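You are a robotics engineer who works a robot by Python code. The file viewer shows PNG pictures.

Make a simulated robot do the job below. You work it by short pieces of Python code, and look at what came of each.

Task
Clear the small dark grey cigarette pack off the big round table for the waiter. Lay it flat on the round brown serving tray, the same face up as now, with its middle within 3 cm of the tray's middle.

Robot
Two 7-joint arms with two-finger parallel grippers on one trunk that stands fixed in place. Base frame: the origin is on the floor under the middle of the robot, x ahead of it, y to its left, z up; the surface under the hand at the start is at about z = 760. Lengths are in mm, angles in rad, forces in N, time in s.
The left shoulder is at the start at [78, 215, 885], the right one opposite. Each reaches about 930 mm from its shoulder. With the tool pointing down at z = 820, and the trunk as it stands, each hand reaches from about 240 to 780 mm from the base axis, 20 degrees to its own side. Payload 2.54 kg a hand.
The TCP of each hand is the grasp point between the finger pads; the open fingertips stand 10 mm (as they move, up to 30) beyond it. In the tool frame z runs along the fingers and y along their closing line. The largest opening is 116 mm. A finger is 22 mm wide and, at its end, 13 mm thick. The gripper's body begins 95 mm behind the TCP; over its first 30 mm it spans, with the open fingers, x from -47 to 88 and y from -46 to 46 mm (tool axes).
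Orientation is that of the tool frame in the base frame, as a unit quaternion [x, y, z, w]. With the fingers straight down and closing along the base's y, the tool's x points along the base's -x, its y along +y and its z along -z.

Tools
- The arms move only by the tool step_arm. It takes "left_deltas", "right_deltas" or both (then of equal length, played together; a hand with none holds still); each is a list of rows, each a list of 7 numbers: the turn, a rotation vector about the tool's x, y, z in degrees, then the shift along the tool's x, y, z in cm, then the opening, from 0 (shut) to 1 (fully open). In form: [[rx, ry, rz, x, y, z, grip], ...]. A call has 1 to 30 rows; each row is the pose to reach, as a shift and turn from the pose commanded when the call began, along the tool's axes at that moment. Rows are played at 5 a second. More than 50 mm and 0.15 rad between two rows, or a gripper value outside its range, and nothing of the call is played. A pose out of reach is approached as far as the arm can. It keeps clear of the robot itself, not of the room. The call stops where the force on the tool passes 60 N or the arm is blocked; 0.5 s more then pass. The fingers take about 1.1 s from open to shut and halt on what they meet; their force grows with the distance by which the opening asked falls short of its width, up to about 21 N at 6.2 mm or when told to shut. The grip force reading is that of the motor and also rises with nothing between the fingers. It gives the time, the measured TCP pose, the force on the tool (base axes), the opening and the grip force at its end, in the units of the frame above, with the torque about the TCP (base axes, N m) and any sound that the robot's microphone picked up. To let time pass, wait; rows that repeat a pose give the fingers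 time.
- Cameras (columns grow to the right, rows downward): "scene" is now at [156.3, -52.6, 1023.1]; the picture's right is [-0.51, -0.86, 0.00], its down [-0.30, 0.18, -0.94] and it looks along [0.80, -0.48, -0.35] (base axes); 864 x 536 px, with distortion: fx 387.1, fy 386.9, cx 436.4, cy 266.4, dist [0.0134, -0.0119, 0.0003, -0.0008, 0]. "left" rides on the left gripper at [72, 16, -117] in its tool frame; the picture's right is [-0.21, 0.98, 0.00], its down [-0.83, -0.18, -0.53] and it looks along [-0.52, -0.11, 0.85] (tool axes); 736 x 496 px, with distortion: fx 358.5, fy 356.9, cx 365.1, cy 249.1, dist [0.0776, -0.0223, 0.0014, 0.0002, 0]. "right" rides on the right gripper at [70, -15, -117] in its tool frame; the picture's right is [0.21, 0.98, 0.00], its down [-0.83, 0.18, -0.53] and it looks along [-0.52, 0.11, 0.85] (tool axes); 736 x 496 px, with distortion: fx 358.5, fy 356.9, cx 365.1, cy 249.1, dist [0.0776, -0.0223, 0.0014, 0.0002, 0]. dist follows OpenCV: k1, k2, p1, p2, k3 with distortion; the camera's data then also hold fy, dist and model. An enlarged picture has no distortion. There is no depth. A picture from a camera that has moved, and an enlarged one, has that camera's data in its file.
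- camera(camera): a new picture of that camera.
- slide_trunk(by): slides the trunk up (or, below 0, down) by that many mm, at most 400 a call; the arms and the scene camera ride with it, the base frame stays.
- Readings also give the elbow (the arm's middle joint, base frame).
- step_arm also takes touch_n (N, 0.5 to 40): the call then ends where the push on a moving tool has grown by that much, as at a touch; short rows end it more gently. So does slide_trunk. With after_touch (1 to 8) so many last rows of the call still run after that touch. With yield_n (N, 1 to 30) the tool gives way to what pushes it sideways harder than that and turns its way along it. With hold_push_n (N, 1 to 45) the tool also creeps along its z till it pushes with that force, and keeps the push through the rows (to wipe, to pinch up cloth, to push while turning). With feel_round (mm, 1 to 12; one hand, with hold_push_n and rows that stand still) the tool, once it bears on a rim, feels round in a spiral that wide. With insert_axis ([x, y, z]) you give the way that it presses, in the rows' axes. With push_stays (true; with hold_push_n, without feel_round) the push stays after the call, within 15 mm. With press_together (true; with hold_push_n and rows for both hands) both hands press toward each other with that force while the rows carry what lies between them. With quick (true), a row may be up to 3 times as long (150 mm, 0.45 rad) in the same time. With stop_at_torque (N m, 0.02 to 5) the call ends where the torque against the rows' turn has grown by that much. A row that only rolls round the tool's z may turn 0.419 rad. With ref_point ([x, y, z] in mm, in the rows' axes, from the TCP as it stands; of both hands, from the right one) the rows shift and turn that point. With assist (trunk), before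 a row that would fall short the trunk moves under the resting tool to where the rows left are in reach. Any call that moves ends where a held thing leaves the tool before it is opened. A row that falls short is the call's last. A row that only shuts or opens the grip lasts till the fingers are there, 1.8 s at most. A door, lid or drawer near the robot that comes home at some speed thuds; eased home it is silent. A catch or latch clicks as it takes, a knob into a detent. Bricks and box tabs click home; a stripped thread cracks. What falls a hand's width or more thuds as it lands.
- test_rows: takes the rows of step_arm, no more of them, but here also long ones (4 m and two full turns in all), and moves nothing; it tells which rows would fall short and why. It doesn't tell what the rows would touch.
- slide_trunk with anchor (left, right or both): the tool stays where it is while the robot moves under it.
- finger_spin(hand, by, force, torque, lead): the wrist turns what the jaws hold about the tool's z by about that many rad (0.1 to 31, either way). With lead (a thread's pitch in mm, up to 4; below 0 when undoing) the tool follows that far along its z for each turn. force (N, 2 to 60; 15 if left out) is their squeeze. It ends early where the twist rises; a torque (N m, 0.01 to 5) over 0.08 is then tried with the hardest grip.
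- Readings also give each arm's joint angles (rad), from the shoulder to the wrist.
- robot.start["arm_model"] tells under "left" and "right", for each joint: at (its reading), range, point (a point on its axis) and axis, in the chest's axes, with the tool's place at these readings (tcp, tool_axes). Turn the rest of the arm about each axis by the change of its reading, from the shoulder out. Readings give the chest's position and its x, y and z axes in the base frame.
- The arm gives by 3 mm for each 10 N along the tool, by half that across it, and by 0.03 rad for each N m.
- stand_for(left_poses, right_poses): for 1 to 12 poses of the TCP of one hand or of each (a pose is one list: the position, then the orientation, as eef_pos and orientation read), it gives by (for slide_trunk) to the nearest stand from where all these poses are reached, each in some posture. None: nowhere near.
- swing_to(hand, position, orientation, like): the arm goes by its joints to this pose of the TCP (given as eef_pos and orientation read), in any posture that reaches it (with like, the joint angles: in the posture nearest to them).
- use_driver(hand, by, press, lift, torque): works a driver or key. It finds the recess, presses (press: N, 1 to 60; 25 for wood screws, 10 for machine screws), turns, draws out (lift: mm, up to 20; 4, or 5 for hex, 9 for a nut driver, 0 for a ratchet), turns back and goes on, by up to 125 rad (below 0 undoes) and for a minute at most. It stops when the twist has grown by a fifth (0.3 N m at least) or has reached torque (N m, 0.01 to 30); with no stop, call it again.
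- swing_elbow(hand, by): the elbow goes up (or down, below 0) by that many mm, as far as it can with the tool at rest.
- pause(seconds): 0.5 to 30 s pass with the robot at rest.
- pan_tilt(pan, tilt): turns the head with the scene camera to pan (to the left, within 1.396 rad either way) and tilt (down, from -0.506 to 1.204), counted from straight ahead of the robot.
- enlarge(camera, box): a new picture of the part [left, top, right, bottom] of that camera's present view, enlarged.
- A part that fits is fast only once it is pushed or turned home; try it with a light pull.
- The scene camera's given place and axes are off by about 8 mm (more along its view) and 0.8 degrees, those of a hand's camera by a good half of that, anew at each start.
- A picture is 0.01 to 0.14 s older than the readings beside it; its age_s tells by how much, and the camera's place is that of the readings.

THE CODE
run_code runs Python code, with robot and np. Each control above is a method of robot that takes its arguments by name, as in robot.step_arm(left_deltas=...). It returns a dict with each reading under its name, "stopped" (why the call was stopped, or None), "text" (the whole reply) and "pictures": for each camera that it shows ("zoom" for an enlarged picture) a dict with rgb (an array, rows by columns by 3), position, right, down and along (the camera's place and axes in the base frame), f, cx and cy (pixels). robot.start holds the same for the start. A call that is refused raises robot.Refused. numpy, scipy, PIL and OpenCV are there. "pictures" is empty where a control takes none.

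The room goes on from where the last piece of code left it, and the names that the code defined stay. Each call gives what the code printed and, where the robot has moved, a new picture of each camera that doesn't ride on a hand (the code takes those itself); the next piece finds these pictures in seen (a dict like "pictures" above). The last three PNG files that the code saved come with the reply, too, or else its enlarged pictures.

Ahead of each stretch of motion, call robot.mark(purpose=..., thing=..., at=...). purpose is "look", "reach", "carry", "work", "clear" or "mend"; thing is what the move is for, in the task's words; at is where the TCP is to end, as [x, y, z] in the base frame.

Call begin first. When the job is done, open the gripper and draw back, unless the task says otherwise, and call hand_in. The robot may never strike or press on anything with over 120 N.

Request:
begin()

```text
The code runs in /workdir/runs/start0.
t: 0.0
left_eef_pos: [401.4, 65.5, 966.9]
left_orientation: [0.0, 1.0, -0.001, -0.001]
left_ft_force: [0.5, -0.1, 0.1]
left_wrist_torque: [0.0, 0.01, 0.0]
left_gripper_width: 116.1
left_gripper_force: 0.0
left_joint angles: [2.086, 0.494, -1.241, 1.733, -0.974, 2.011, -1.686]
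left_elbow: [350.1, 365.9, 1045.2]
right_eef_pos: [471.1, -481.8, 1001.6]
right_orientation: [-0.001, 1.0, -0.001, 0.0]
right_ft_force: [-0.5, -0.7, -0.2]
right_wrist_torque: [-0.02, 0.01, -0.02]
right_gripper_width: 115.8
right_gripper_force: 0.0
right_joint angles: [2.161, -0.106, 1.346, 1.203, 1.077, 2.011, 1.864]
right_elbow: [366.0, -196.8, 1079.4]
trunk travel left (down, up): [-122.0, 167.0]
chest position: [48.2, -0.1, 885.1]
chest axes: [[1.0, 0.0, 0.0], [0.0, 1.0, 0.0], [0.0, 0.0, 1.0]]
head pan, tilt: [-0.538, 0.363]
at 0 s; pictures: scene
```

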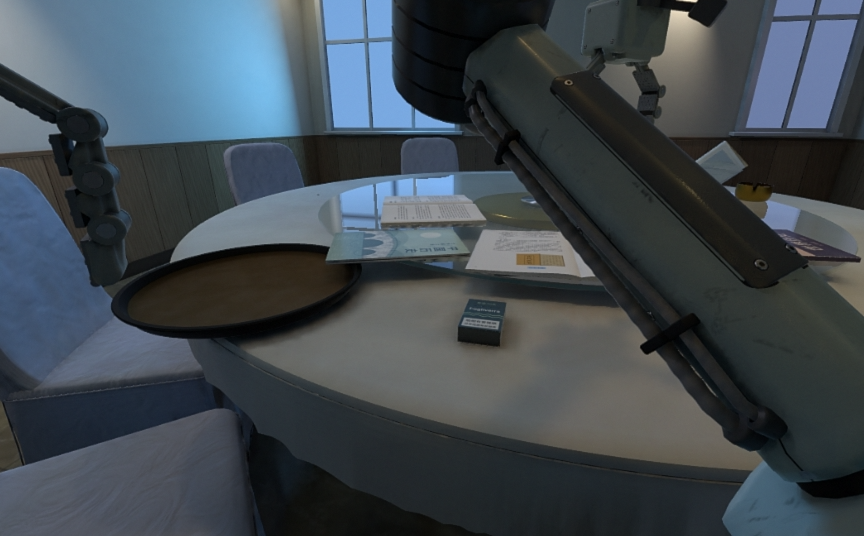

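```python
from PIL import Image
import cv2
print(robot.start.keys())
P={}
for c in ['scene','left','right']:
    r=robot.camera(camera=c)
    p=r['pictures'][c]; P[c]=p
    print(c,{k:v for k,v in p.items() if k!='rgb'})
    if c!='scene': Image.fromarray(p['rgb']).save(c+'0.png')
r=robot.enlarge(camera='scene',box=[430,280,540,360]); z=r['pictures']['zoom']; Z0=z
print({k:v for k,v in z.items() if k!='rgb'}, z['rgb'].shape)
Image.fromarray(z['rgb']).save('z0.png')
print(robot.start['arm_model'])
```

```text
dict_keys(['stopped', 'text', 't', 'left_eef_pos', 'left_orientation', 'left_ft_force', 'left_wrist_torque', 'left_gripper_width', 'left_gripper_force', 'left_joint angles', 'left_elbow', 'right_eef_pos', 'right_orientation', 'right_ft_force', 'right_wrist_torque', 'right_gripper_width', 'right_gripper_force', 'right_joint angles', 'right_elbow', 'trunk travel left (down, up)', 'chest position', 'chest axes', 'head pan, tilt', 'pictures', 'arm_model'])
scene {'position': array([ 156.3,  -52.6, 1023.1]), 'right': array([-0.5119, -0.859 ,  0.    ]), 'down': array([-0.3047,  0.1815, -0.935 ]), 'along': array([ 0.8032, -0.4786, -0.3546]), 'f': 387.1, 'cx': 436.4, 'cy': 266.4, 'fy': 386.9, 'dist': array([ 0.0134, -0.0119,  0.0003, -0.0008,  0.    ]), 'model': 'radial', 'age_s': 0.04}
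left {'position': array([ 331.3,   81.8, 1082.9]), 'right': array([ 2.133e-01,  9.770e-01, -7.000e-04]), 'down': array([ 0.8271, -0.1802,  0.5324]), 'along': array([ 0.52  , -0.1141, -0.8465]), 'f': 358.5, 'cx': 365.1, 'cy': 249.1, 'fy': 356.9, 'dist': array([ 0.0776, -0.0223,  0.0014,  0.0002,  0.    ]), 'model': 'radial', 'age_s': 0.044}
right {'position': array([ 400.8, -499. , 1120. ]), 'right': array([-0.2171,  0.9761, -0.0013]), 'down': array([0.8252, 0.1842, 0.534 ]), 'along': array([ 0.5215,  0.1149, -0.8455]), 'f': 358.5, 'cx': 365.1, 'cy': 249.1, 'fy': 356.9, 'dist': array([ 0.0776, -0.0223,  0.0014,  0.0002,  0.    ]), 'model': 'radial', 'age_s': 0.028}
{'position': array([ 156.3,  -52.6, 1023.1]), 'right': array([-0.5119, -0.859 ,  0.    ]), 'down': array([-0.3047,  0.1815, -0.935 ]), 'along': array([ 0.8032, -0.4786, -0.3546]), 'f': 2604.3, 'cx': 105.1, 'cy': -91.7, 'age_s': 0.04} (538, 864, 3)
{'left': {'at': [2.08514, 0.49306, -1.24145, 1.73259, -0.97389, 2.00992, -1.68546], 'range': [[-1.15192, 2.96706], [-0.40143, 2.56563], [-2.56563, 2.56563], [0.03491, 2.51327], [-2.86234, 2.86234], [-2.00713, 2.00713], [-3.00197, 3.00197]], 'point': [[30.0, 150.6, 0.0], [30.0, 215.0, 0.0], [110.5, 264.7, 45.5], [303.0, 364.0, 161.7], [330.2, 272.9, 218.2], [354.3, 65.0, 316.6], [354.3, 65.0, 261.6]], 'axis': [[0.0, -1.0, 0.0], [-0.492, 0.0, 0.8706], [-0.7669, -0.4733, -0.4334], [0.5989, -0.285, -0.7484], [-0.1042, 0.8989, -0.4256], [0.9933, 0.1152, 0.0001], [-0.0001, 0.0005, 1.0]], 'slides': [False, False, False, False, False, False, False], 'tcp': [354.4, 64.9, 81.6], 'tool_axes': [[-1.0, -0.0008, -0.0001], [-0.0008, 1.0, -0.0005], [0.0001, -0.0005, -1.0]]}, 'right': {'at': [2.16124, -0.10716, 1.34565, 1.20218, 1.07722, 2.00992, 1.86454], 'range': [[-1.15192, 2.96706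], [-0.40143, 2.56563], [-2.56563, 2.56563], [0.03491, 2.51327], [-2.86234, 2.86234], [-2.00713, 2.00713], [-3.00197, 3.00197]], 'point': [[30.0, -150.6, 0.0], [30.0, -215.0, 0.0], [116.7, -203.8, 58.1], [318.3, -196.9, 198.6], [362.6, -282.1, 253.6], [423.3, -482.2, 352.2], [423.3, -482.3, 297.2]], 'axis': [[0.0, -1.0, 0.0], [0.5567, 0.0, -0.8307], [0.8259, 0.107, 0.5535], [0.5625, -0.2219, -0.7964], [0.2625, -0.8655, 0.4266], [0.9569, 0.2903, 0.0002], [0.0006, -0.0014, -1.0]], 'slides': [False, False, False, False, False, False, False], 'tcp': [423.4, -482.6, 117.2], 'tool_axes': [[-1.0, -0.0009, -0.0006], [-0.0009, 1.0, -0.0014], [0.0006, -0.0014, -1.0]]}}
at 0 s; pictures: left0.png, right0.png, z0.png
```

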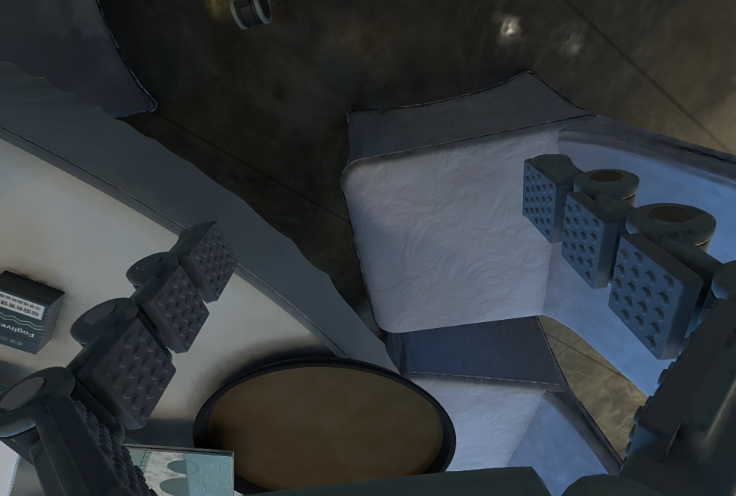

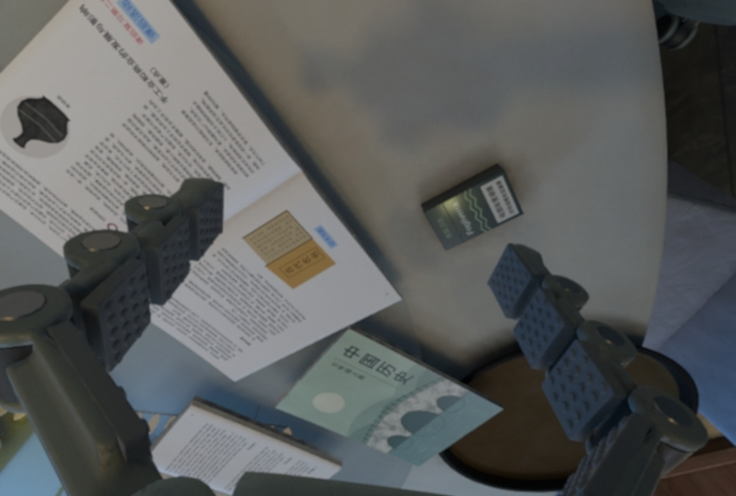

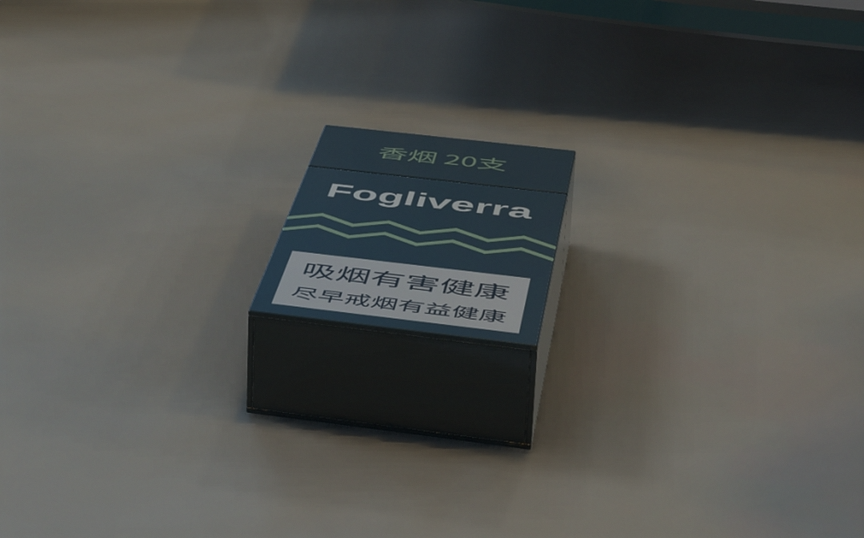

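```python
def zoom(c,box,name):
    z=robot.enlarge(camera=c,box=box)['pictures']['zoom']
    im=z['rgb'].astype(float)
    im=(255*(im/255)**0.65).astype(np.uint8)
    Image.fromarray(im).save(name)
    return z
Z1=zoom('right',[400,150,550,265],'z1.png')
Z2=zoom('scene',[100,210,400,370],'z2.png')
Z3=zoom('left',[170,320,480,496],'z3.png')
for z in (Z1,Z2,Z3): print(z['rgb'].shape,z['f'],z['cx'],z['cy'])
```

```text
(499, 736, 3) 1556.2 -101.3 429.9
(538, 864, 3) 1121.4 969.1 200.5
(499, 736, 3) 866.9 461.1 -93.5
at 0 s; pictures: z1.png, z2.png, z3.png
```

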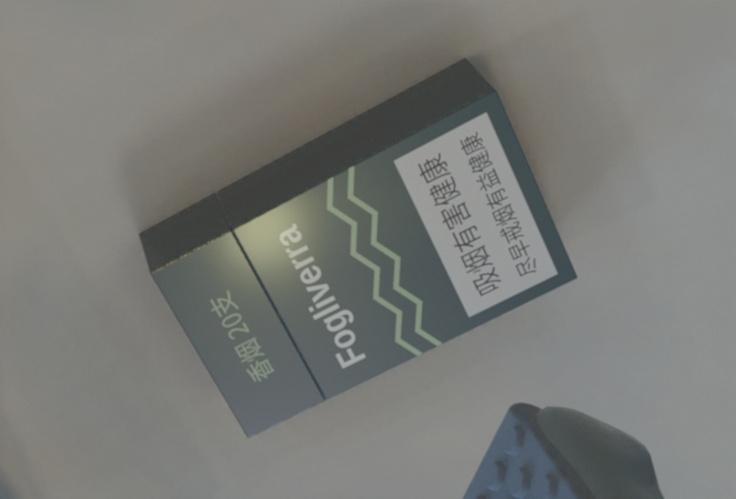

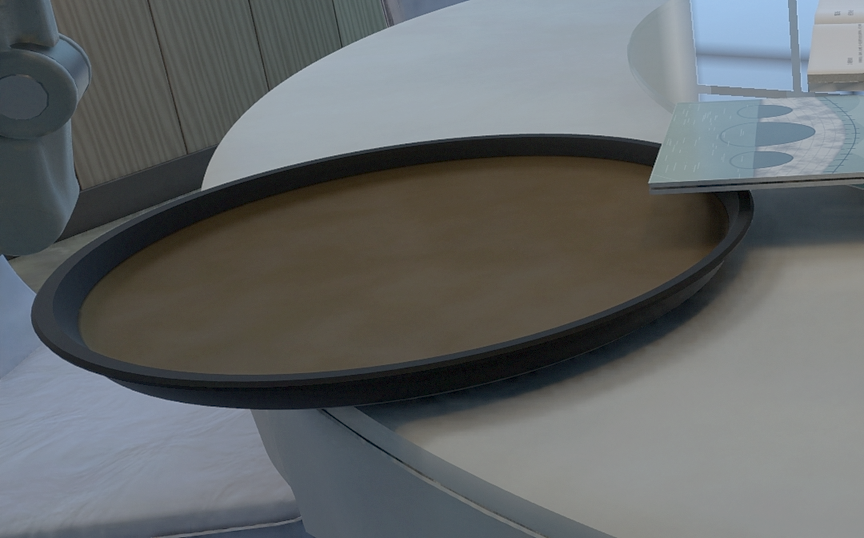

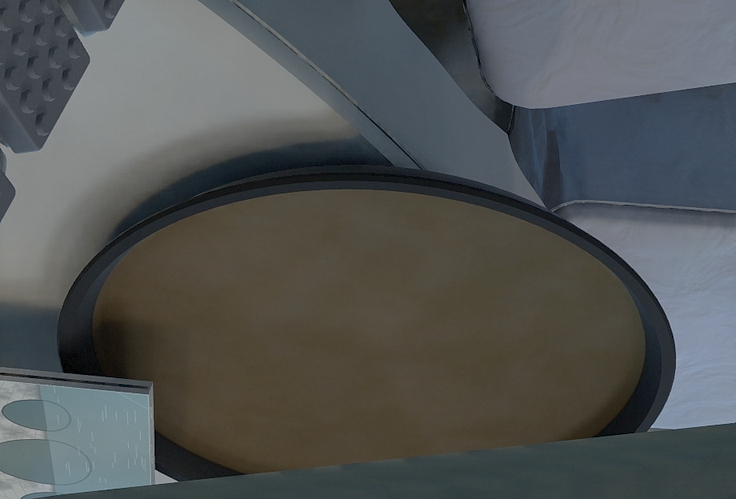

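```python
def ray(p,u,v):
    if 'dist' in p:
        K=np.array([[p['f'],0,p['cx']],[0,p['fy'],p['cy']],[0,0,1]])
        x,y=cv2.undistortPoints(np.array([[[u,v]]],float),K,np.array(p['dist']))[0,0]
    else:
        x=(u-p['cx'])/p['f']; y=(v-p['cy'])/p['f']
    d=p['right']*x+p['down']*y+p['along']
    return np.array(p['position'],float),d/np.linalg.norm(d)
def onz(p,u,v,z):
    o,d=ray(p,u,v); return o+d*(z-o[2])/d[2]
def tri(*rs):
    A=np.zeros((3,3));b=np.zeros(3)
    for o,d in rs:
        M=np.eye(3)-np.outer(d,d);A+=M;b+=M@o
    x=np.linalg.solve(A,b)
    return x,[float(np.linalg.norm(np.cross(x-o,d))) for o,d in rs]
def proj(p,X):
    d=np.array(X)-p['position']; x=d@p['right']/(d@p['along']); y=d@p['down']/(d@p['along'])
    if 'dist' in p:
        k1,k2,p1,p2,k3=p['dist']; r2=x*x+y*y; s=1+k1*r2+k2*r2*r2
        x,y=x*s+2*p1*x*y+p2*(r2+2*x*x), y*s+p1*(r2+2*y*y)+2*p2*x*y
    return np.array([p['cx']+p['f']*x,p['cy']+p.get('fy',p['f'])*y])
np.set_printoptions(precision=1,suppress=True)
# top-left(text), top-right, bottom-right, bottom-left
s=[(325,125),(576,150),(538,346),(248,311)]
r_=[(248,437),(151,271),(497,91),(577,278)]
C=[]
for a,b in zip(s,r_):
    x,e=tri(ray(Z0,*a),ray(Z1,*b)); print(x,e, onz(Z0,*a,782),onz(Z1,*b,782)); C.append(x)
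C=np.array(C); print(C.mean(0),[np.linalg.norm(C[i]-C[(i+1)%4]) for i in range(4)])
print(tri(ray(Z0,531,448),ray(Z1,466,58)))
# book corner
print('book',tri(ray(Z2,649,182),ray(Z3,153,381),ray(P['right'],503,408)))
# tray outer rim
rs=[(32,315),(50,275),(100,237),(200,191),(300,163),(400,144),(500,134),(600,135),(655,142),(753,205)]
rl=[(58,340),(75,283),(120,236),(550,211),(620,260),(660,310),(676,360),(668,400),(650,430)]
from scipy.optimize import least_squares
for z in (770,780,790):
  for Z,pts in ((Z2,rs),(Z3,rl)):
    X=np.array([onz(Z,*q,z) for q in pts])
    f=least_squares(lambda c:np.linalg.norm(X[:,:2]-c[:2],axis=1)-c[2],[800,0,170])
    print(z,f.x,np.abs(f.fun).max())
Z4=zoom('left',[0,250,120,370],'z4.png')
Z5=zoom('right',[410,310,720,496],'z5.png')
```

```text
[ 591.7 -364.9  772.3] [5.627644606424895, 5.6276446064247025] [ 565.9 -351.5  782. ] [ 591.8 -364.8  782. ]
[ 551.2 -403.9  772.4] [5.0556215033523095, 5.055621503352148] [ 529.  -389.7  782. ] [ 551.7 -403.5  782. ]
[ 488.9 -340.8  773.6] [5.591747462680949, 5.591747462680853] [ 470.5 -331.   782. ] [ 491.5 -340.9  782. ]
[ 529.2 -302.   773.4] [5.830556422041019, 5.830556422041044] [ 507.9 -293.   782. ] [ 531.1 -302.4  782. ]
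[ 540.2 -352.9  772.9] [np.float64(56.21883737304742), np.float64(88.70368056188146), np.float64(55.94606890618873), np.float64(88.63453833121605)]
(array([ 488.9, -340.9,  750.9]), [5.4699584524133, 5.46995845241324])
book (array([ 806.6, -212.1,  795.8]), [3.830496278000548, 5.97618189566359, 9.714943016927384])
770 [855.2 -95.1 189.1] 0.9476569911396666
770 [867.7 -96.1 197.4] 2.5571497514442
780 [827.6 -93.4 181.6] 0.9102149935484363
780 [850.5 -90.4 191.1] 2.475425542452342
790 [800.  -91.8 174.2] 0.8727729901976318
790 [833.4 -84.7 184.8] 2.393701367510232
at 0 s; pictures: z4.png, z5.png
```

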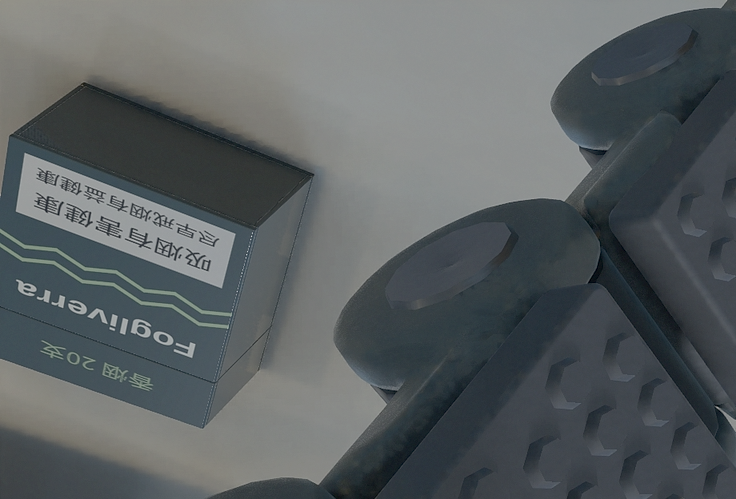

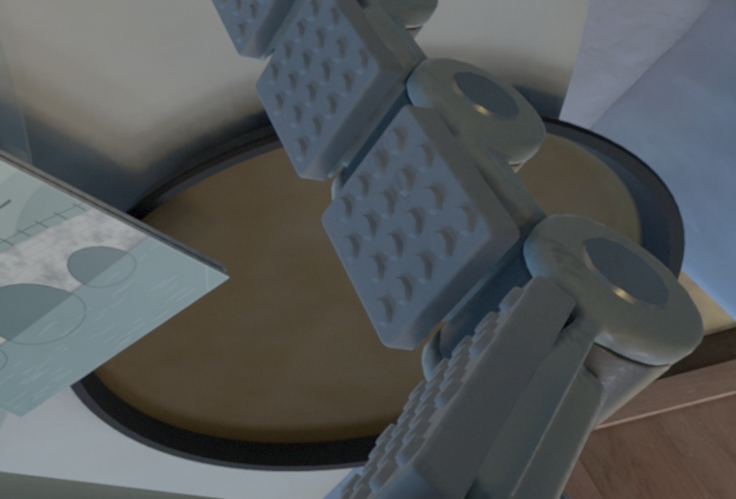

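```python
def draw(Z,pts,name,g=0.55):
    im=(255*(Z['rgb']/255.)**g).astype(np.uint8).copy()
    for X in pts:
        u=proj(Z,X); cv2.drawMarker(im,(int(round(u[0])),int(round(u[1]))),(255,0,0),cv2.MARKER_CROSS,10,1)
    Image.fromarray(im).save(name)
from scipy.spatial.transform import Rotation as Rot
S=robot.start
Rr=Rot.from_quat(S['right_orientation']).as_matrix(); pr=np.array(S['right_eef_pos'])
Rl=Rot.from_quat(S['left_orientation']).as_matrix(); pl=np.array(S['left_eef_pos'])
tips=[np.array([x,y,10.]) for x in(-11,11) for y in (-58,58)]
F1=robot.enlarge(camera='right',box=[70,160,280,380])['pictures']['zoom']; draw(F1,[pr+Rr@t for t in tips],'f1.png')
F2=robot.enlarge(camera='right',box=[460,225,680,445])['pictures']['zoom']; draw(F2,[pr+Rr@t for t in tips],'f2.png')
F3=robot.enlarge(camera='scene',box=[0,90,200,300])['pictures']['zoom']; draw(F3,[pl+Rl@t for t in tips],'f3.png')
```

```text
at 0 s; pictures: f1.png, f2.png, f3.png
```

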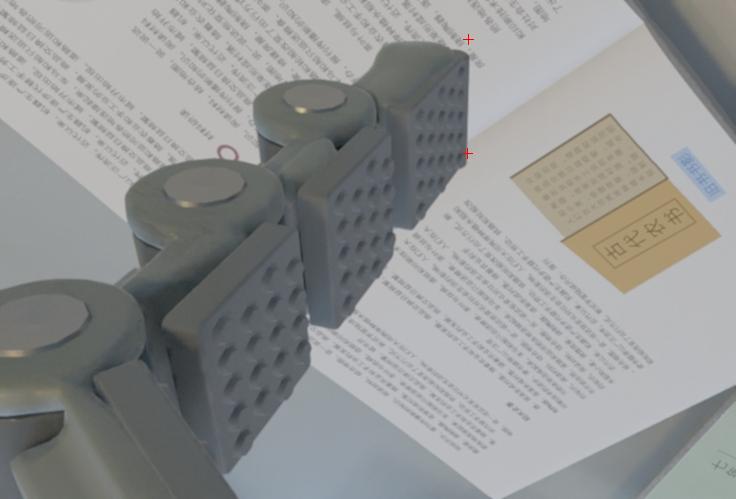

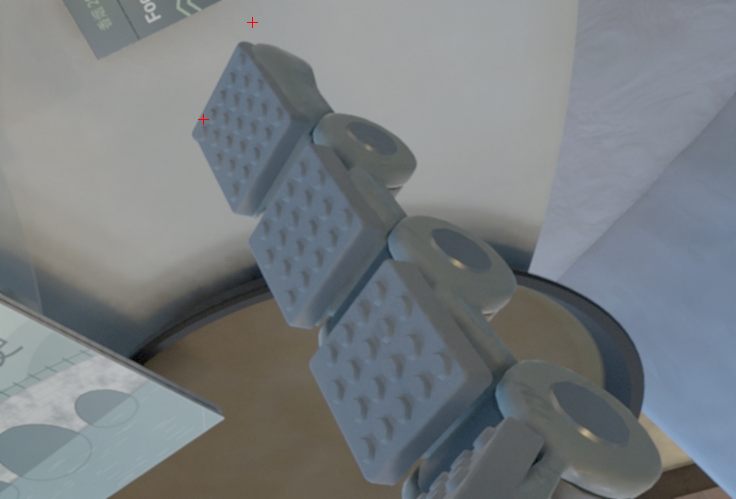

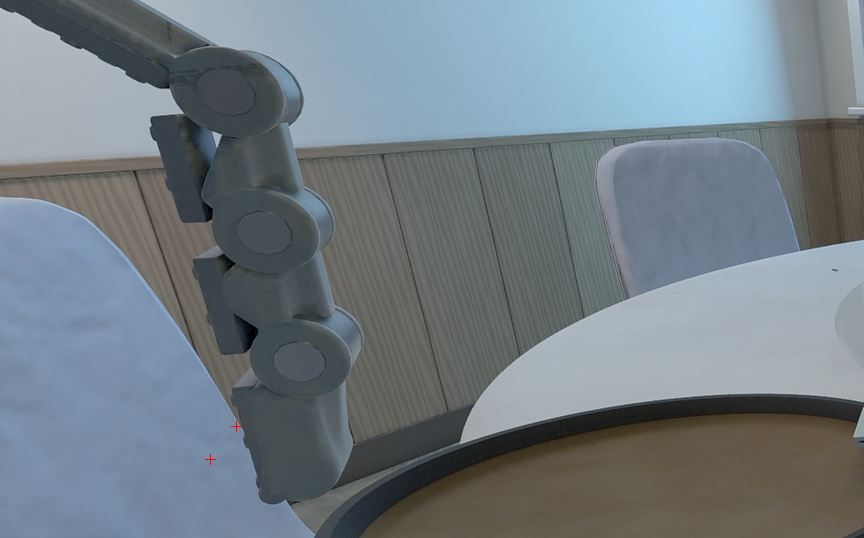

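```python
F4=robot.enlarge(camera='left',box=[110,200,270,360])['pictures']['zoom']; draw(F4,[pl+Rl@t for t in tips],'f4.png')
F5=robot.enlarge(camera='left',box=[490,130,650,290])['pictures']['zoom']; draw(F5,[pl+Rl@t for t in tips],'f5.png')
Z6=zoom('scene',[300,170,620,310],'z6.png')
```

```text
at 0 s; pictures: f4.png, f5.png, z6.png
```

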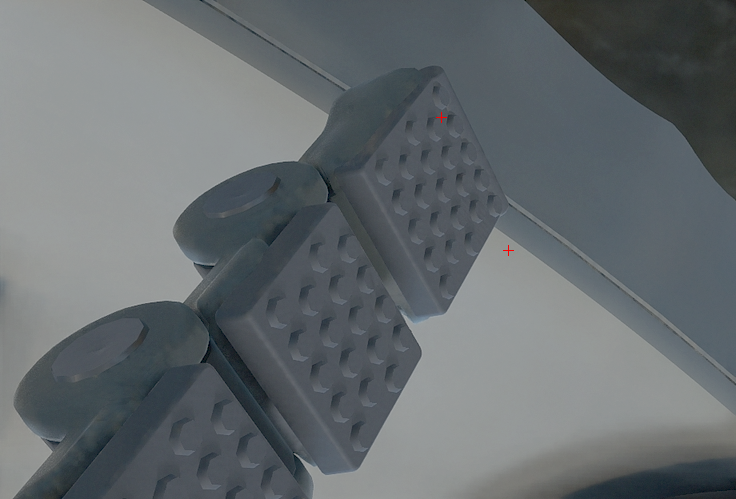

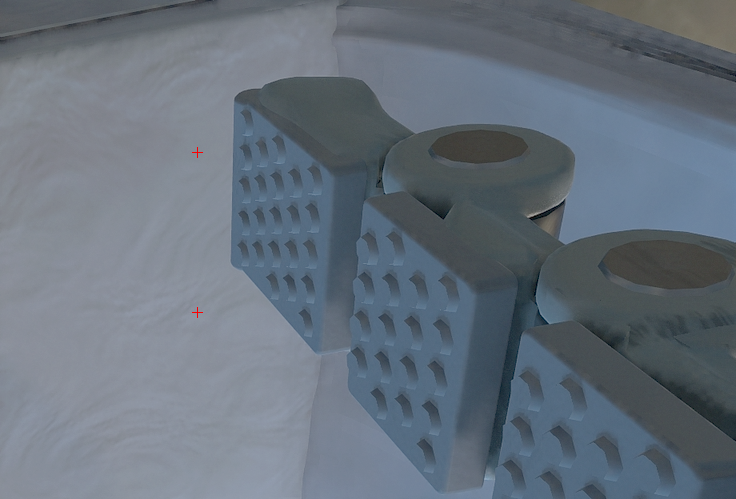

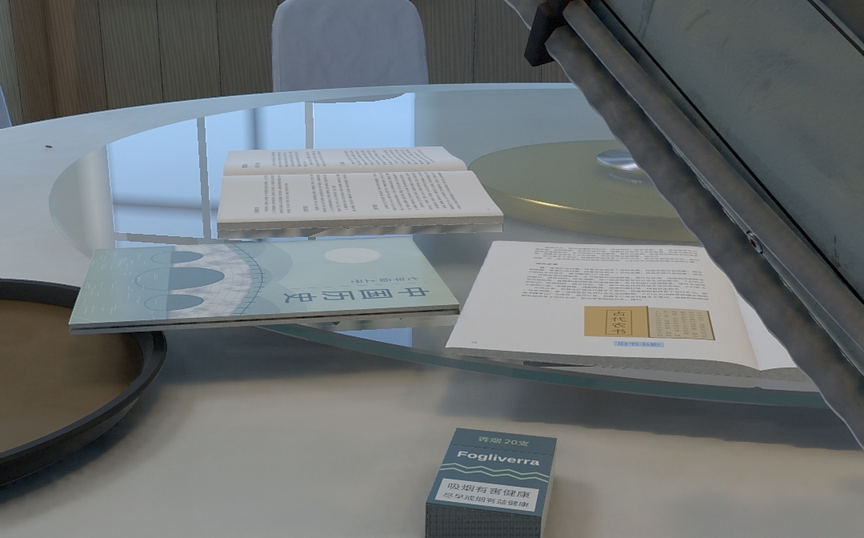

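```python
def adj(p,c):
    q=dict(p); R=Rot.from_rotvec(c[3:]).as_matrix()
    A=np.array([p['right'],p['down'],p['along']]).T
    q['position']=p['position']+A@c[:3]
    B=A@R
    q['right'],q['down'],q['along']=B.T
    return q
def packpts(k):
    cx,cy,zt,a,L,W,H=k
    u=np.array([np.cos(a),np.sin(a),0]); v=np.array([-np.sin(a),np.cos(a),0]); c=np.array([cx,cy,zt+H])
    T=[c+u*L/2+v*W/2,c+u*L/2-v*W/2,c-u*L/2-v*W/2,c-u*L/2+v*W/2]
    return T+[t-[0,0,H] for t in T]
packobs=[(0,Z0,i,s[i]) for i in range(4)]+[(0,Z0,6,(531,448)),(0,Z0,7,(246,412))]+[(2,Z1,i,r_[i]) for i in range(4)]+[(2,Z1,6,(466,58)),(2,Z1,5,(139,233))]+[(1,Z4,0,(204,428)),(1,Z4,3,(254,230)),(1,Z4,2,(9,136)),(1,Z4,6,(84,82)),(1,Z4,7,(314,175))]
free=[[(0,Z2,(649,182)),(1,Z3,(153,386)),(2,Z5,(229,277))],
      [(0,Z6,(446,347)),(2,P['right'],(402,299))],
      [(0,Z6,(494,241)),(2,P['right'],(235,381))],
      [(0,Z6,(584,335)),(2,F1,(721,236))],
      [(0,Z6,(585,306)),(2,F1,(625,294))],
      [(0,Z6,(716,340)),(2,F1,(611,113))],
      [(0,Z6,(96,249)),(2,Z5,(22,416))]]
known=[(2,F1,pr+Rr@[11,-58,10],(470,48),4),(2,F1,pr+Rr@[-11,-58,10],(468,162),4),(2,F2,pr+Rr@[11,58,10],(241,37),4),(2,F2,pr+Rr@[-11,58,10],(190,134),4),
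       (1,F4,pl+Rl@[11,-58,10],(441,62),5),(1,F4,pl+Rl@[-11,-58,10],(510,205),5),(1,F5,pl+Rl@[11,58,10],(233,92),5),(1,F5,pl+Rl@[-11,58,10],(230,264),5),
       (0,F3,pl+Rl@[11,-58,10],(260,502),12)]
rr=[(72,388),(110,428),(170,456),(260,470),(350,467),(684,240),(665,185),(620,145),(560,120),(130,210),(200,160)]
circ=[(0,Z2,rs),(1,Z3,rl),(2,Z5,rr[:9])]
def res(x):
    cams=x[:18].reshape(3,6); k=x[18:25]; t=x[25:29]; fp=x[29:].reshape(-1,3)
    o=[]
    for i,(sp,sa) in enumerate([(7,.012),(4,.007),(4,.007)]):
        o+=list(cams[i,:3]/sp)+list(cams[i,3:]/sa)
    pp=packpts(k)
    for c,Z,i,uv in packobs: o+=list((proj(adj(Z,cams[c]),pp[i])-uv)/(Z['f']*0.0012))
    for X,ob in zip(fp,free):
        for c,Z,uv in ob: o+=list((proj(adj(Z,cams[c]),X)-uv)/(Z['f']*0.0025))
    for c,Z,X,uv,sg in known: o+=list((proj(adj(Z,cams[c]),X)-uv)/sg/1.5)
    for c,Z,pts in circ:
        for uv in pts:
            X=onz(adj(Z,cams[c]),*uv,t[2]); o.append((np.linalg.norm(X[:2]-t[:2])-t[3])/3)
    o.append((k[2]-760)/8)
    return np.array(o)
x0=np.r_[np.zeros(18),540,-353,755,-.785,88,56,22,845,-90,778,185,np.concatenate([tri(*[ray(Z,*uv) for c,Z,uv in ob])[0] for ob in free])]
f=least_squares(res,x0,x_scale='jac'); x=f.x
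sd=np.sqrt(np.diag(np.linalg.inv(f.jac.T@f.jac)))
np.set_printoptions(precision=3,suppress=True)
print(f.cost,len(f.fun)); print(x[:18].reshape(3,6)); print('pack',x[18:25],sd[18:25]); print('tray',x[25:29],sd[25:29]); print(x[29:].reshape(-1,3))
XB=x
```

```text
11.36281523243386 129
[[-0.575 -7.916 -6.489  0.004 -0.004  0.   ]
 [-2.202  5.188  4.902 -0.007  0.002 -0.004]
 [ 0.172 -1.333 -2.73   0.005  0.005 -0.011]]
pack [ 536.032 -352.022  759.321   -0.787   87.206   55.614   22.573] [1.358 1.    1.659 0.004 0.437 0.294 0.349]
tray [854.521 -90.394 783.79  189.104] [4.247 1.554 2.851 1.516]
[[ 802.542 -207.262  804.439]
 [ 648.534 -397.955  802.6  ]
 [ 835.661 -575.884  801.79 ]
 [ 616.248 -481.157  804.631]
 [ 660.7   -520.68   804.57 ]
 [ 562.576 -538.413  807.991]
 [ 971.414 -277.187  805.453]]
at 0 s; pictures: none, as the robot has not moved
```

```python
def ori(yaw,tilt):
    return Rot.from_euler('z',yaw,degrees=True)*Rot.from_euler('y',-tilt,degrees=True)*Rot.from_quat([0,1,0,0])
cmd={h:(np.array(S[h+'_eef_pos'],float),Rot.from_quat(S[h+'_orientation'])) for h in('left','right')}
def rows(h,poses):
    p0,R0=cmd[h]; out=[]
    for p,R,g in poses:
        out.append([*map(float,(R0.inv()*R).as_rotvec(degrees=True)),*map(float,R0.inv().apply(np.array(p)-p0)/10),float(g)])
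    return out
def tcp_for(c,zs,yaw,tilt,L=28,clr=3):
    R=ori(yaw,tilt); z=R.apply([0,0,1]); t=np.radians(tilt)
    p=np.array([c[0],c[1],0.])-(L-7)*z; p[2]=zs+clr+11*np.sin(t)+L*np.cos(t)
    return p,R
for h,yt in(('right',8),('left',-22)):
  for tilt in (25,30,35,40,45):
    g,Rg=tcp_for((536,-352),759.5,-45,tilt); t,Rt=tcp_for((854,-90),764,yt,tilt)
    zg=Rg.apply([0,0,1])
    ps=[(g-70*zg,Rg,.7),(g,Rg,.7),(g+[0,0,80],Rg,.7),(t+[0,0,70],Rt,.7),(t,Rt,.7)]
    try:
        r=robot.test_rows(**{h+'_deltas':rows(h,ps)}); print(h,tilt,r['text'])
    except robot.Refused as e: print(h,tilt,'ref',e)
print(r.keys())
```

```text
right 25 right hand would fall short: row 1, 2, 3, 4, 5 (row 1: joint 2, 6 at its end (1 is at the shoulder); short by 97.0 mm and 0.384 rad; another posture of the arm reaches the last pose; with assist the robot looks for a place from which the rows are in reach)
right 30 right hand would fall short: row 1, 2, 3, 4, 5 (row 1: joint 2, 6 at its end (1 is at the shoulder); short by 105.0 mm and 0.436 rad; another posture of the arm reaches the last pose; with assist the robot looks for a place from which the rows are in reach)
right 35 right hand would fall short: row 1, 2, 3, 4, 5 (row 1: joint 2, 6 at its end (1 is at the shoulder); short by 113.0 mm and 0.489 rad; another posture of the arm reaches the last pose; with assist the robot looks for a place from which the rows are in reach)
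right 40 right hand would fall short: row 1, 2, 3, 4, 5 (row 1: joint 2, 6 at its end (1 is at the shoulder); short by 121.0 mm and 0.541 rad; another posture of the arm reaches the last pose; with assist the robot looks for a place from which the rows are in reach)
right 45 right hand would fall short: row 1, 2, 3, 4, 5 (row 1: joint 2, 6 at its end (1 is at the shoulder); short by 128.0 mm and 0.576 rad; another posture of the arm reaches the last pose; with assist the robot looks for a place from which the rows are in reach)
left 25 left hand would fall short: row 1, 2, 3, 4, 5 (row 1: the arm would meet the other arm; short by 187.0 mm and 0.401 rad; no clear posture reaches the last pose from here; it does with the tool turned by [-0.192, -0.489, 0.0] rad about the base axes; with assist the robot looks for a place from which the rows are in reach)
left 30 left hand would fall short: row 1, 2, 3, 4, 5 (row 1: the arm would meet the other arm; short by 181.0 mm and 0.419 rad; no clear posture reaches the last pose from here; it does with the tool turned by [-0.192, -0.489, 0.0] rad about the base axes; with assist the robot looks for a place from which the rows are in reach)
left 35 left hand would fall short: row 1, 2, 3, 4, 5 (row 1: the arm would meet the other arm; short by 158.0 mm and 0.384 rad; the last pose is in reach with the trunk moved by 50.0 mm; with assist the robot looks for a place from which the rows are in reach)
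left 40 left hand would fall short: row 1, 2, 3, 4 (row 1: the arm would meet the other arm; short by 148.0 mm and 0.384 rad; another posture of the arm reaches the last pose; with assist the robot looks for a place from which the rows are in reach)
left 45 left hand would fall short: row 1, 2, 3, 4 (row 1: the arm would meet the other arm; short by 133.0 mm and 0.367 rad; another posture of the arm reaches the last pose; with assist the robot looks for a place from which the rows are in reach)
dict_keys(['stopped', 'text', 'left hand would fall short', 'pictures'])
at 0 s; pictures: scene
```

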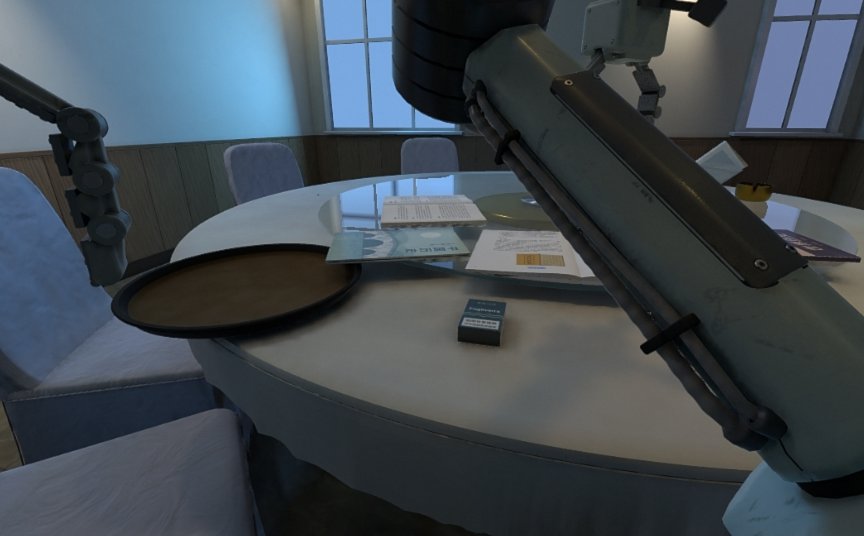

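```python
AM=S['arm_model']; chest=np.array(S['chest position'])
def fk(h,q,dz=0):
    m=AM[h]; R=np.eye(3); t=np.zeros(3); pts=[]
    for i in range(7):
        a=np.array(m['axis'][i]); a=a/np.linalg.norm(a); p=np.array(m['point'][i])
        pts.append(R@p+t+chest+[0,0,dz])
        Ri=Rot.from_rotvec(a*(q[i]-m['at'][i])).as_matrix()
        t=R@(p-Ri@p)+t; R=R@Ri
    return R@np.array(m['tcp'])+t+chest+[0,0,dz], R@np.array(m['tool_axes']).T, np.array(pts)
def ik(h,p,R,q0,dz=0,w=0.02):
    lo,hi=np.array(AM[h]['range']).T
    def rs_(q):
        a,B,_=fk(h,q,dz)
        return np.r_[(a-p),300*(Rot.from_matrix(B)*R.inv()).as_rotvec(),w*(q-q0)]
    f=least_squares(rs_,np.clip(q0,lo+1e-4,hi-1e-4),bounds=(lo,hi),max_nfev=80)
    return f.x,np.linalg.norm(f.fun[:6])
np.set_printoptions(precision=2,suppress=True,linewidth=160)
rng=np.random.default_rng(0)
lo,hi=np.array(AM['right']['range']).T
tilt=32
g,Rg=tcp_for((536,-352),759.5,-45,tilt); t,Rt=tcp_for((854,-90),764,8,tilt)
for nm,p,R in(('start',pr,cmd['right'][1]),('grasp',g,Rg),('tray',t,Rt)):
    sol=[]
    for i in range(25):
        q,e=ik('right',p,R,rng.uniform(lo,hi))
        if e<2: sol.append(q)
    print(nm,p)
    for q in sorted(sol,key=lambda q:q[2]): print('  ',q,fk('right',q)[2][3].round())
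```

```text
start [ 471.1 -481.8 1001.6]
   [ 2.79  0.94 -2.42  1.21  2.07 -2.01  0.08] [ 167. -490. 1084.]
   [ 2.79  0.94 -2.42  1.21  2.07 -2.01  0.08] [ 167. -490. 1084.]
   [-0.17  2.5   0.1   1.21 -0.67  1.75  3.  ] [ 145. -424. 1159.]
   [-0.17  2.5   0.1   1.21 -0.67  1.75  3.  ] [ 145. -424. 1159.]
   [-0.17  2.48  0.14  1.21  2.45 -1.77 -0.12] [ 145. -429. 1155.]
   [-0.2   2.38  0.29  1.21  2.33 -1.83 -0.05] [ 147. -451. 1135.]
   [-0.27  2.27  0.54  1.21  2.17 -1.94  0.04] [ 157. -477. 1105.]
   [-0.35  2.2   0.72  1.21  2.07 -2.01  0.08] [ 167. -490. 1084.]
   [ 2.16 -0.11  1.35  1.21  1.07  2.01  1.86] [ 366. -195. 1084.]
   [ 2.16 -0.11  1.35  1.21  1.07  2.01  1.86] [ 366. -195. 1084.]
   [ 2.26 -0.13  1.51  1.21 -2.19 -1.92 -1.22] [ 346. -191. 1109.]
   [ 2.57 -0.07  2.    1.21 -2.59 -1.7  -0.98] [ 276. -209. 1175.]
   [ 2.59 -0.06  2.04  1.21 -2.63 -1.69 -0.96] [ 270. -213. 1179.]
grasp [ 528.13 -344.13  792.07]
   [ 2.55  0.98 -2.4   2.1   1.46 -1.44  1.73] [ 207. -498. 1048.]
   [ 2.42  1.04 -2.24  2.1  -1.74  1.54 -1.42] [ 214. -509. 1020.]
   [ 2.25  1.09 -2.04  2.1   1.35 -1.63  1.7 ] [ 222. -517.  990.]
   [ 2.12  1.11 -1.88  2.1   1.31 -1.7   1.69] [ 227. -521.  970.]
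   [ 1.74  1.13 -1.43  2.1   1.21 -1.86  1.63] [ 243. -523.  916.]
   [ 1.6   1.12 -1.27  2.1  -1.97  1.92 -1.53] [ 249. -521.  896.]
   [ 1.57  1.11 -1.23  2.1   1.16 -1.93  1.6 ] [ 250. -520.  891.]
   [ 1.41  1.08 -1.04  2.1   1.1  -2.01  1.56] [ 258. -515.  866.]
   [-0.3   2.57  0.25  2.1   1.72 -0.98  1.73] [ 184. -402. 1162.]
   [-0.31  2.54  0.26  2.1   1.7  -1.    1.73] [ 185. -408. 1158.]
   [-0.32  2.52  0.29  2.1  -1.46  1.03 -1.41] [ 186. -415. 1152.]
   [-0.32  2.52  0.29  2.1   1.68 -1.04  1.73] [ 186. -416. 1152.]
   [-0.34  2.45  0.34  2.1  -1.5   1.1  -1.4 ] [ 188. -433. 1137.]
   [-0.43  2.31  0.5   2.1   1.55 -1.26  1.75] [ 195. -468. 1098.]
   [-0.54  2.2   0.67  2.1   1.48 -1.4   1.74] [ 203. -491. 1062.]
   [-1.15  2.01  1.42  2.1   1.28 -1.76  1.67] [ 233. -523.  950.]
tray [842.98 -91.55 796.57]
   [ 1.84  0.18 -1.85  0.72  1.7  -1.1   0.42] [ 415. -259.  972.]
   [ 1.79  0.19 -1.7   0.72 -1.59  1.16 -2.72] [ 418. -262.  957.]
   [ 1.6   0.16 -1.15  0.72  1.05 -1.35  0.37] [ 426. -254.  902.]
   [ 1.59  0.16 -1.14  0.72  1.05 -1.35  0.37] [ 426. -254.  901.]
   [ 1.53  0.13 -0.94  0.72  0.86 -1.41  0.33] [ 428. -243.  883.]
   [ 1.51  0.11 -0.87  0.72  0.81 -1.43  0.31] [ 428. -239.  878.]
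   [ 1.42 -0.02 -0.43  0.72  0.38 -1.52  0.17] [ 427. -201.  849.]
   [ 1.38 -0.12 -0.14  0.72  0.09 -1.55  0.06] [ 423. -170.  840.]
   [ 1.38 -0.21  0.11  0.72 -0.15 -1.54 -0.03] [ 418. -143.  841.]
   [ 1.41 -0.32  0.41  0.72  2.7   1.51  3.  ] [ 412. -113.  850.]
   [ 1.45 -0.38  0.63  0.72  2.5   1.47  2.93] [407. -95. 862.]
   [ 1.47 -0.4   0.69  0.72  2.45  1.46  2.92] [405. -90. 866.]
   [ 2.02 -0.4   2.45  0.72  0.94  0.94  2.85] [ 380.  -90. 1012.]
   [ 2.02 -0.4   2.45  0.72  0.94  0.94  2.85] [ 380.  -90. 1012.]
   [ 2.04 -0.38  2.54  0.72 -2.3  -0.92 -0.27] [ 380.  -97. 1018.]
   [ 2.04 -0.37  2.57  0.72  0.82  0.91  2.88] [ 380.  -99. 1020.]
at 0 s; pictures: none, as the robot has not moved
```

```python
from scipy.optimize import minimize
q0=np.array(S['right_joint angles'])
def best(h,p,R,qi,dz=0):
    lo,hi=np.array(AM[h]['range']).T
    q,e=ik(h,p,R,qi,dz)
    if e>3: return None,-e
    def eq(x):
        a,B,_=fk(h,x[:7],dz); return np.r_[(a-p)/300,(Rot.from_matrix(B)*R.inv()).as_rotvec()]
    f=minimize(lambda x:-x[7],np.r_[q,0],constraints=[{'type':'eq','fun':eq},{'type':'ineq','fun':lambda x:np.r_[x[:7]-lo-x[7],hi-x[:7]-x[7]]}],method='SLSQP',options={'maxiter':30})
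    return f.x[:7],f.x[7]
flip=Rot.from_euler('z',np.pi)
tilt=32
for yaw in (-45,45):
  for fl in (0,1):
    g,Rg=tcp_for((536,-352),759.5,yaw,tilt)
    if fl: Rg=Rg*flip
    for q7 in (-2,0,2):
        q,m=best('right',g,Rg,np.array([2.6,0,2.3,1.9,.5,1.0,q7]))
        print('grasp',yaw,fl,q,round(m,2))
for yaw in (-10,8,25,40):
  for fl in (0,1):
    t,Rt=tcp_for((854,-90),764,yaw,tilt)
    if fl: Rt=Rt*flip
    q,m=best('right',t,Rt,np.array([2.04,-.3,2.4,.7,.8,.9,-.3 if fl else 2.7]))
    print('tray',yaw,fl,q,round(m,2))
```

```text
grasp -45 0 None -48.12
grasp -45 0 None -34.68
grasp -45 0 None -34.68
grasp -45 1 None -34.65
grasp -45 1 None -34.65
grasp -45 1 None -34.65
grasp 45 0 [ 2.51 -0.12  2.28  1.87 -1.94 -1.25 -2.13] 0.28
grasp 45 0 [ 2.51 -0.12  2.28  1.87  1.21  1.25  1.01] 0.28
grasp 45 0 [ 2.51 -0.12  2.28  1.87  1.21  1.25  1.01] 0.28
grasp 45 1 [ 2.51 -0.12  2.28  1.87  1.21  1.25 -2.13] 0.28
grasp 45 1 [ 2.51 -0.12  2.28  1.87  1.21  1.25 -2.13] 0.28
grasp 45 1 None -151.72
tray -10 0 None -52.01
tray -10 1 [ 2.01 -0.4   2.57  0.63  0.56  0.94  0.25] -0.0
tray 8 0 [ 2.04 -0.38  2.54  0.72  0.84  0.92  2.87] 0.03
tray 8 1 [ 2.04 -0.38  2.54  0.72  0.84  0.92 -0.27] 0.03
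tray 25 0 [ 1.99 -0.31  2.48  0.66  1.06  1.02  2.48] 0.09
tray 25 1 [ 1.99 -0.31  2.48  0.66  1.06  1.03 -0.66] 0.09
tray 40 0 [ 1.89 -0.21  2.37  0.44  1.21  1.2   2.26] 0.19
tray 40 1 [ 1.89 -0.21  2.37  0.44  1.21  1.2  -0.88] 0.19
at 0 s; pictures: none, as the robot has not moved
```

```python
h='right'
for tilt in (28,32,35,38):
  for yt in (20,30,38,45):
    g,Rg=tcp_for((536,-352),759.5,45,tilt,L=21); t,Rt=tcp_for((854,-90),764,yt,tilt,L=21)
    zg=Rg.apply([0,0,1]); zt=Rt.apply([0,0,1])
    ps=[(g-70*zg,Rg,1),(g,Rg,1),(g+[0,0,80],Rg,.7),(t+[-10,0,60],Rt,.7),(t,Rt,.7),(t-100*zt+[0,0,30],Rt,1)]
    try:
        r=robot.test_rows(**{h+'_deltas':rows(h,ps)}); print(tilt,yt,r['text'], best('right',t,Rt,np.array([2.04,-.3,2.4,.7,.8,.9,2.4])))
    except robot.Refused as e: print(h,tilt,'ref',e)
```

```text
28 20 every row is in reach (array([ 1.91, -0.28,  2.44,  0.46,  0.94,  1.12,  2.71]), np.float64(0.1256457468748759))
28 30 every row is in reach (array([ 1.85, -0.21,  2.38,  0.33,  1.05,  1.2 ,  2.55]), np.float64(0.19030492511976815))
28 38 right hand would fall short: row 4, 5 (row 4: the arm is stretched; short by 10.0 mm and 0.0 rad; another posture of the arm reaches the last pose; with assist the robot looks for a place from which the rows are in reach) (None, np.float64(-3.041313828990571))
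28 45 right hand would fall short: row 4, 5, 6 (row 4: joint 4 at its end (1 is at the shoulder); short by 21.0 mm and 0.0 rad; the last pose is in reach with the trunk moved by 50.0 mm; with assist the robot looks for a place from which the rows are in reach) (None, np.float64(-9.843383028733305))
32 20 every row is in reach (array([ 1.99, -0.33,  2.49,  0.67,  1.  ,  0.98,  2.59]), np.float64(0.0731236965827825))
32 30 every row is in reach (array([ 1.95, -0.28,  2.44,  0.58,  1.11,  1.07,  2.4 ]), np.float64(0.12324288440728545))
32 38 every row is in reach (array([ 1.89, -0.22,  2.38,  0.45,  1.19,  1.17,  2.29]), np.float64(0.18132508051488114))
32 45 right hand would fall short: row 4 (row 4: the arm is stretched; short by 5.0 mm and 0.0 rad; another posture of the arm reaches the last pose; with assist the robot looks for a place from which the rows are in reach) (array([ 1.76, -0.09,  2.38,  0.12,  1.17,  1.29,  2.33]), np.float64(0.08076603198662546))
35 20 every row is in reach (array([ 2.03, -0.35,  2.52,  0.78,  1.07,  0.9 ,  2.51]), np.float64(0.04714033578432562))
35 30 every row is in reach (array([ 1.99, -0.31,  2.47,  0.7 ,  1.18,  1.  ,  2.31]), np.float64(0.09613464276943268))
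35 38 every row is in reach (array([ 1.94, -0.25,  2.42,  0.59,  1.24,  1.1 ,  2.19]), np.float64(0.14758140257427604))
35 45 every row is in reach (array([ 1.87, -0.19,  2.35,  0.44,  1.31,  1.2 ,  2.13]), np.float64(0.2118856397607708))
38 20 right hand would fall short: row 6 (row 6: the arm would meet the robot's body; short by 63.0 mm and 0.0 rad; another posture of the arm reaches the last pose; with assist the robot looks for a place from which the rows are in reach) (array([ 2.07, -0.37,  2.54,  0.87,  1.14,  0.83,  2.41]), np.float64(0.02659750415381003))
38 30 every row is in reach (array([ 2.02, -0.33,  2.49,  0.8 ,  1.25,  0.94,  2.21]), np.float64(0.0761468504510874))
38 38 every row is in reach (array([ 1.97, -0.28,  2.44,  0.7 ,  1.32,  1.05,  2.1 ]), np.float64(0.1255986302618355))
38 45 every row is in reach (array([ 1.91, -0.22,  2.38,  0.57,  1.36,  1.15,  2.03]), np.float64(0.18160655073444332))
at 0 s; pictures: scene
```

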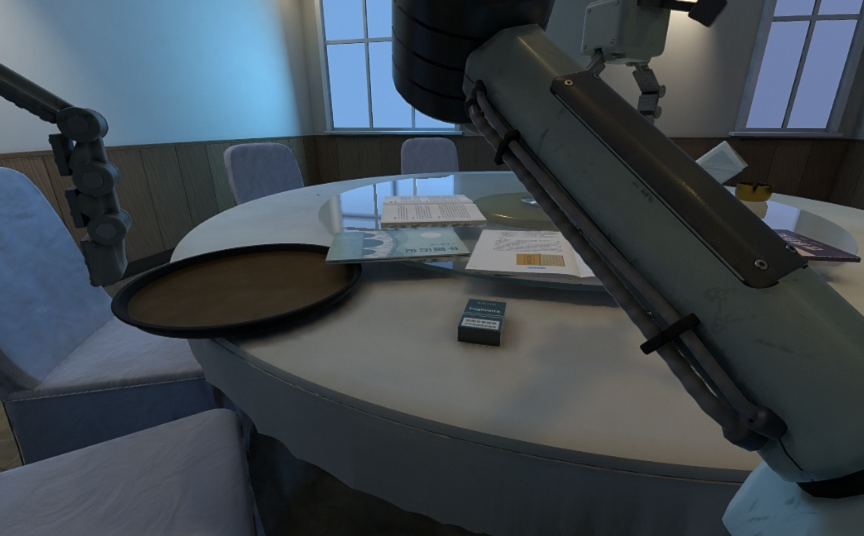

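```python
from scipy.spatial.transform import Slerp
grip={'right':1.0}
def ease(n): 
    s=np.arange(1,n+1)/n; return (1-np.cos(np.pi*s))/2
def line(h,p,R,gv,n):
    p0,R0=cmd[h]; sl=Slerp([0,1],Rot.concatenate([R0,R])); g0=grip[h]
    return [(p0+(np.array(p)-p0)*s,sl(min(s,1)),g0+(gv-g0)*s) for s in ease(n)]
def play(h,ps,test=True,**kw):
    rw=rows(h,ps)
    if test:
        tx=robot.test_rows(**{h+'_deltas':rw})['text']
        if 'every row' not in tx: print('NOT PLAYED',tx); return None
    r=robot.step_arm(**{h+'_deltas':rw},**kw)
    if r['stopped'] is None: cmd[h]=(np.array(ps[-1][0]),ps[-1][1])
    else: cmd[h]=(np.array(r[h+'_eef_pos']),Rot.from_quat(r[h+'_orientation']))
    grip[h]=ps[-1][2]
    print(r['text']); return r
tilt=30
g,Rg=tcp_for((536,-352),759.5,45,tilt,L=23,clr=4); zg=Rg.apply([0,0,1])
pre=g-70*zg; print(g,pre)
robot.mark(purpose='reach',thing='cigarette pack',at=[float(v) for v in g])
r=play('right',line('right',pre,Rg,0.93,14))
if r:
    Q=robot.camera(camera='right')['pictures']['right']; rpre=r
    draw(adj(Q,XB[12:18]),packpts(XB[18:25]),'a.png',0.7)
```

```text
[ 530.34 -357.66  788.92] [ 505.59 -382.41  849.54]
t: 3.2
left_eef_pos: [401.4, 65.6, 966.9]
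left_orientation: [-0.001, 1.0, -0.001, -0.001]
left_ft_force: [0.7, -0.2, 0.2]
left_wrist_torque: [0.05, -0.02, -0.01]
left_gripper_width: 116.1
left_gripper_force: 0.1
left_joint angles: [2.086, 0.494, -1.241, 1.733, -0.974, 2.011, -1.686]
left_elbow: [350.1, 365.9, 1045.2]
right_eef_pos: [506.8, -384.1, 849.7]
right_orientation: [-0.368, 0.894, 0.099, 0.237]
right_ft_force: [-0.6, 0.6, 0.6]
right_wrist_torque: [-0.02, -0.04, 0.0]
right_gripper_width: 109.0
right_gripper_force: 0.1
right_joint angles: [2.358, -0.244, 1.934, 1.799, 1.279, 1.604, 0.995]
right_elbow: [325.1, -148.0, 1122.3]
right joints allow a turn about the tool's z of: [1.92, -4.363]
trunk travel left (down, up): [-122.0, 167.0]
chest position: [48.2, -0.0, 885.1]
chest axes: [[1.0, 0.0, 0.0], [0.0, 1.0, -0.0001], [0.0, 0.0001, 1.0]]
head pan, tilt: [-0.538, 0.363]
at 3 s; pictures: scene, a.png
```

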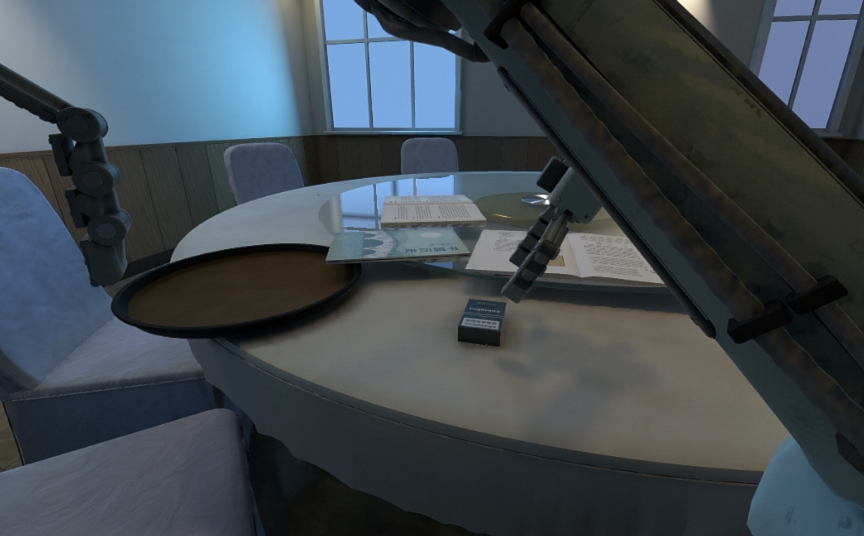

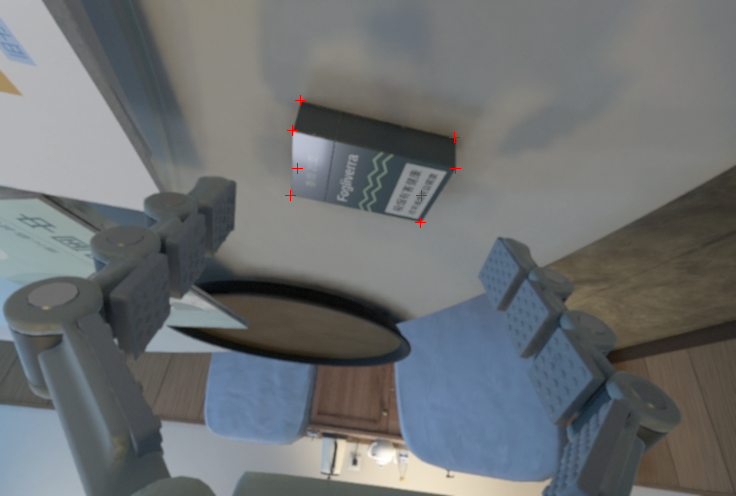

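```python
Z7=zoom('right',[270,85,480,235],'z7.png')
Z8=zoom('right',[150,250,430,390],'z8.png')
R2=Rot.from_quat(rpre['right_orientation']).as_matrix(); p2=np.array(rpre['right_eef_pos'])
Z9=robot.enlarge(camera='right',box=[190,130,540,330])['pictures']['zoom']
draw(adj(Z9,XB[12:18]),[p2+R2@[x,y,z] for x in(-11,11) for y in(-54.5,54.5) for z in (10,14,18)],'z9.png')
```

```text
at 3 s; pictures: z7.png, z8.png, z9.png
```

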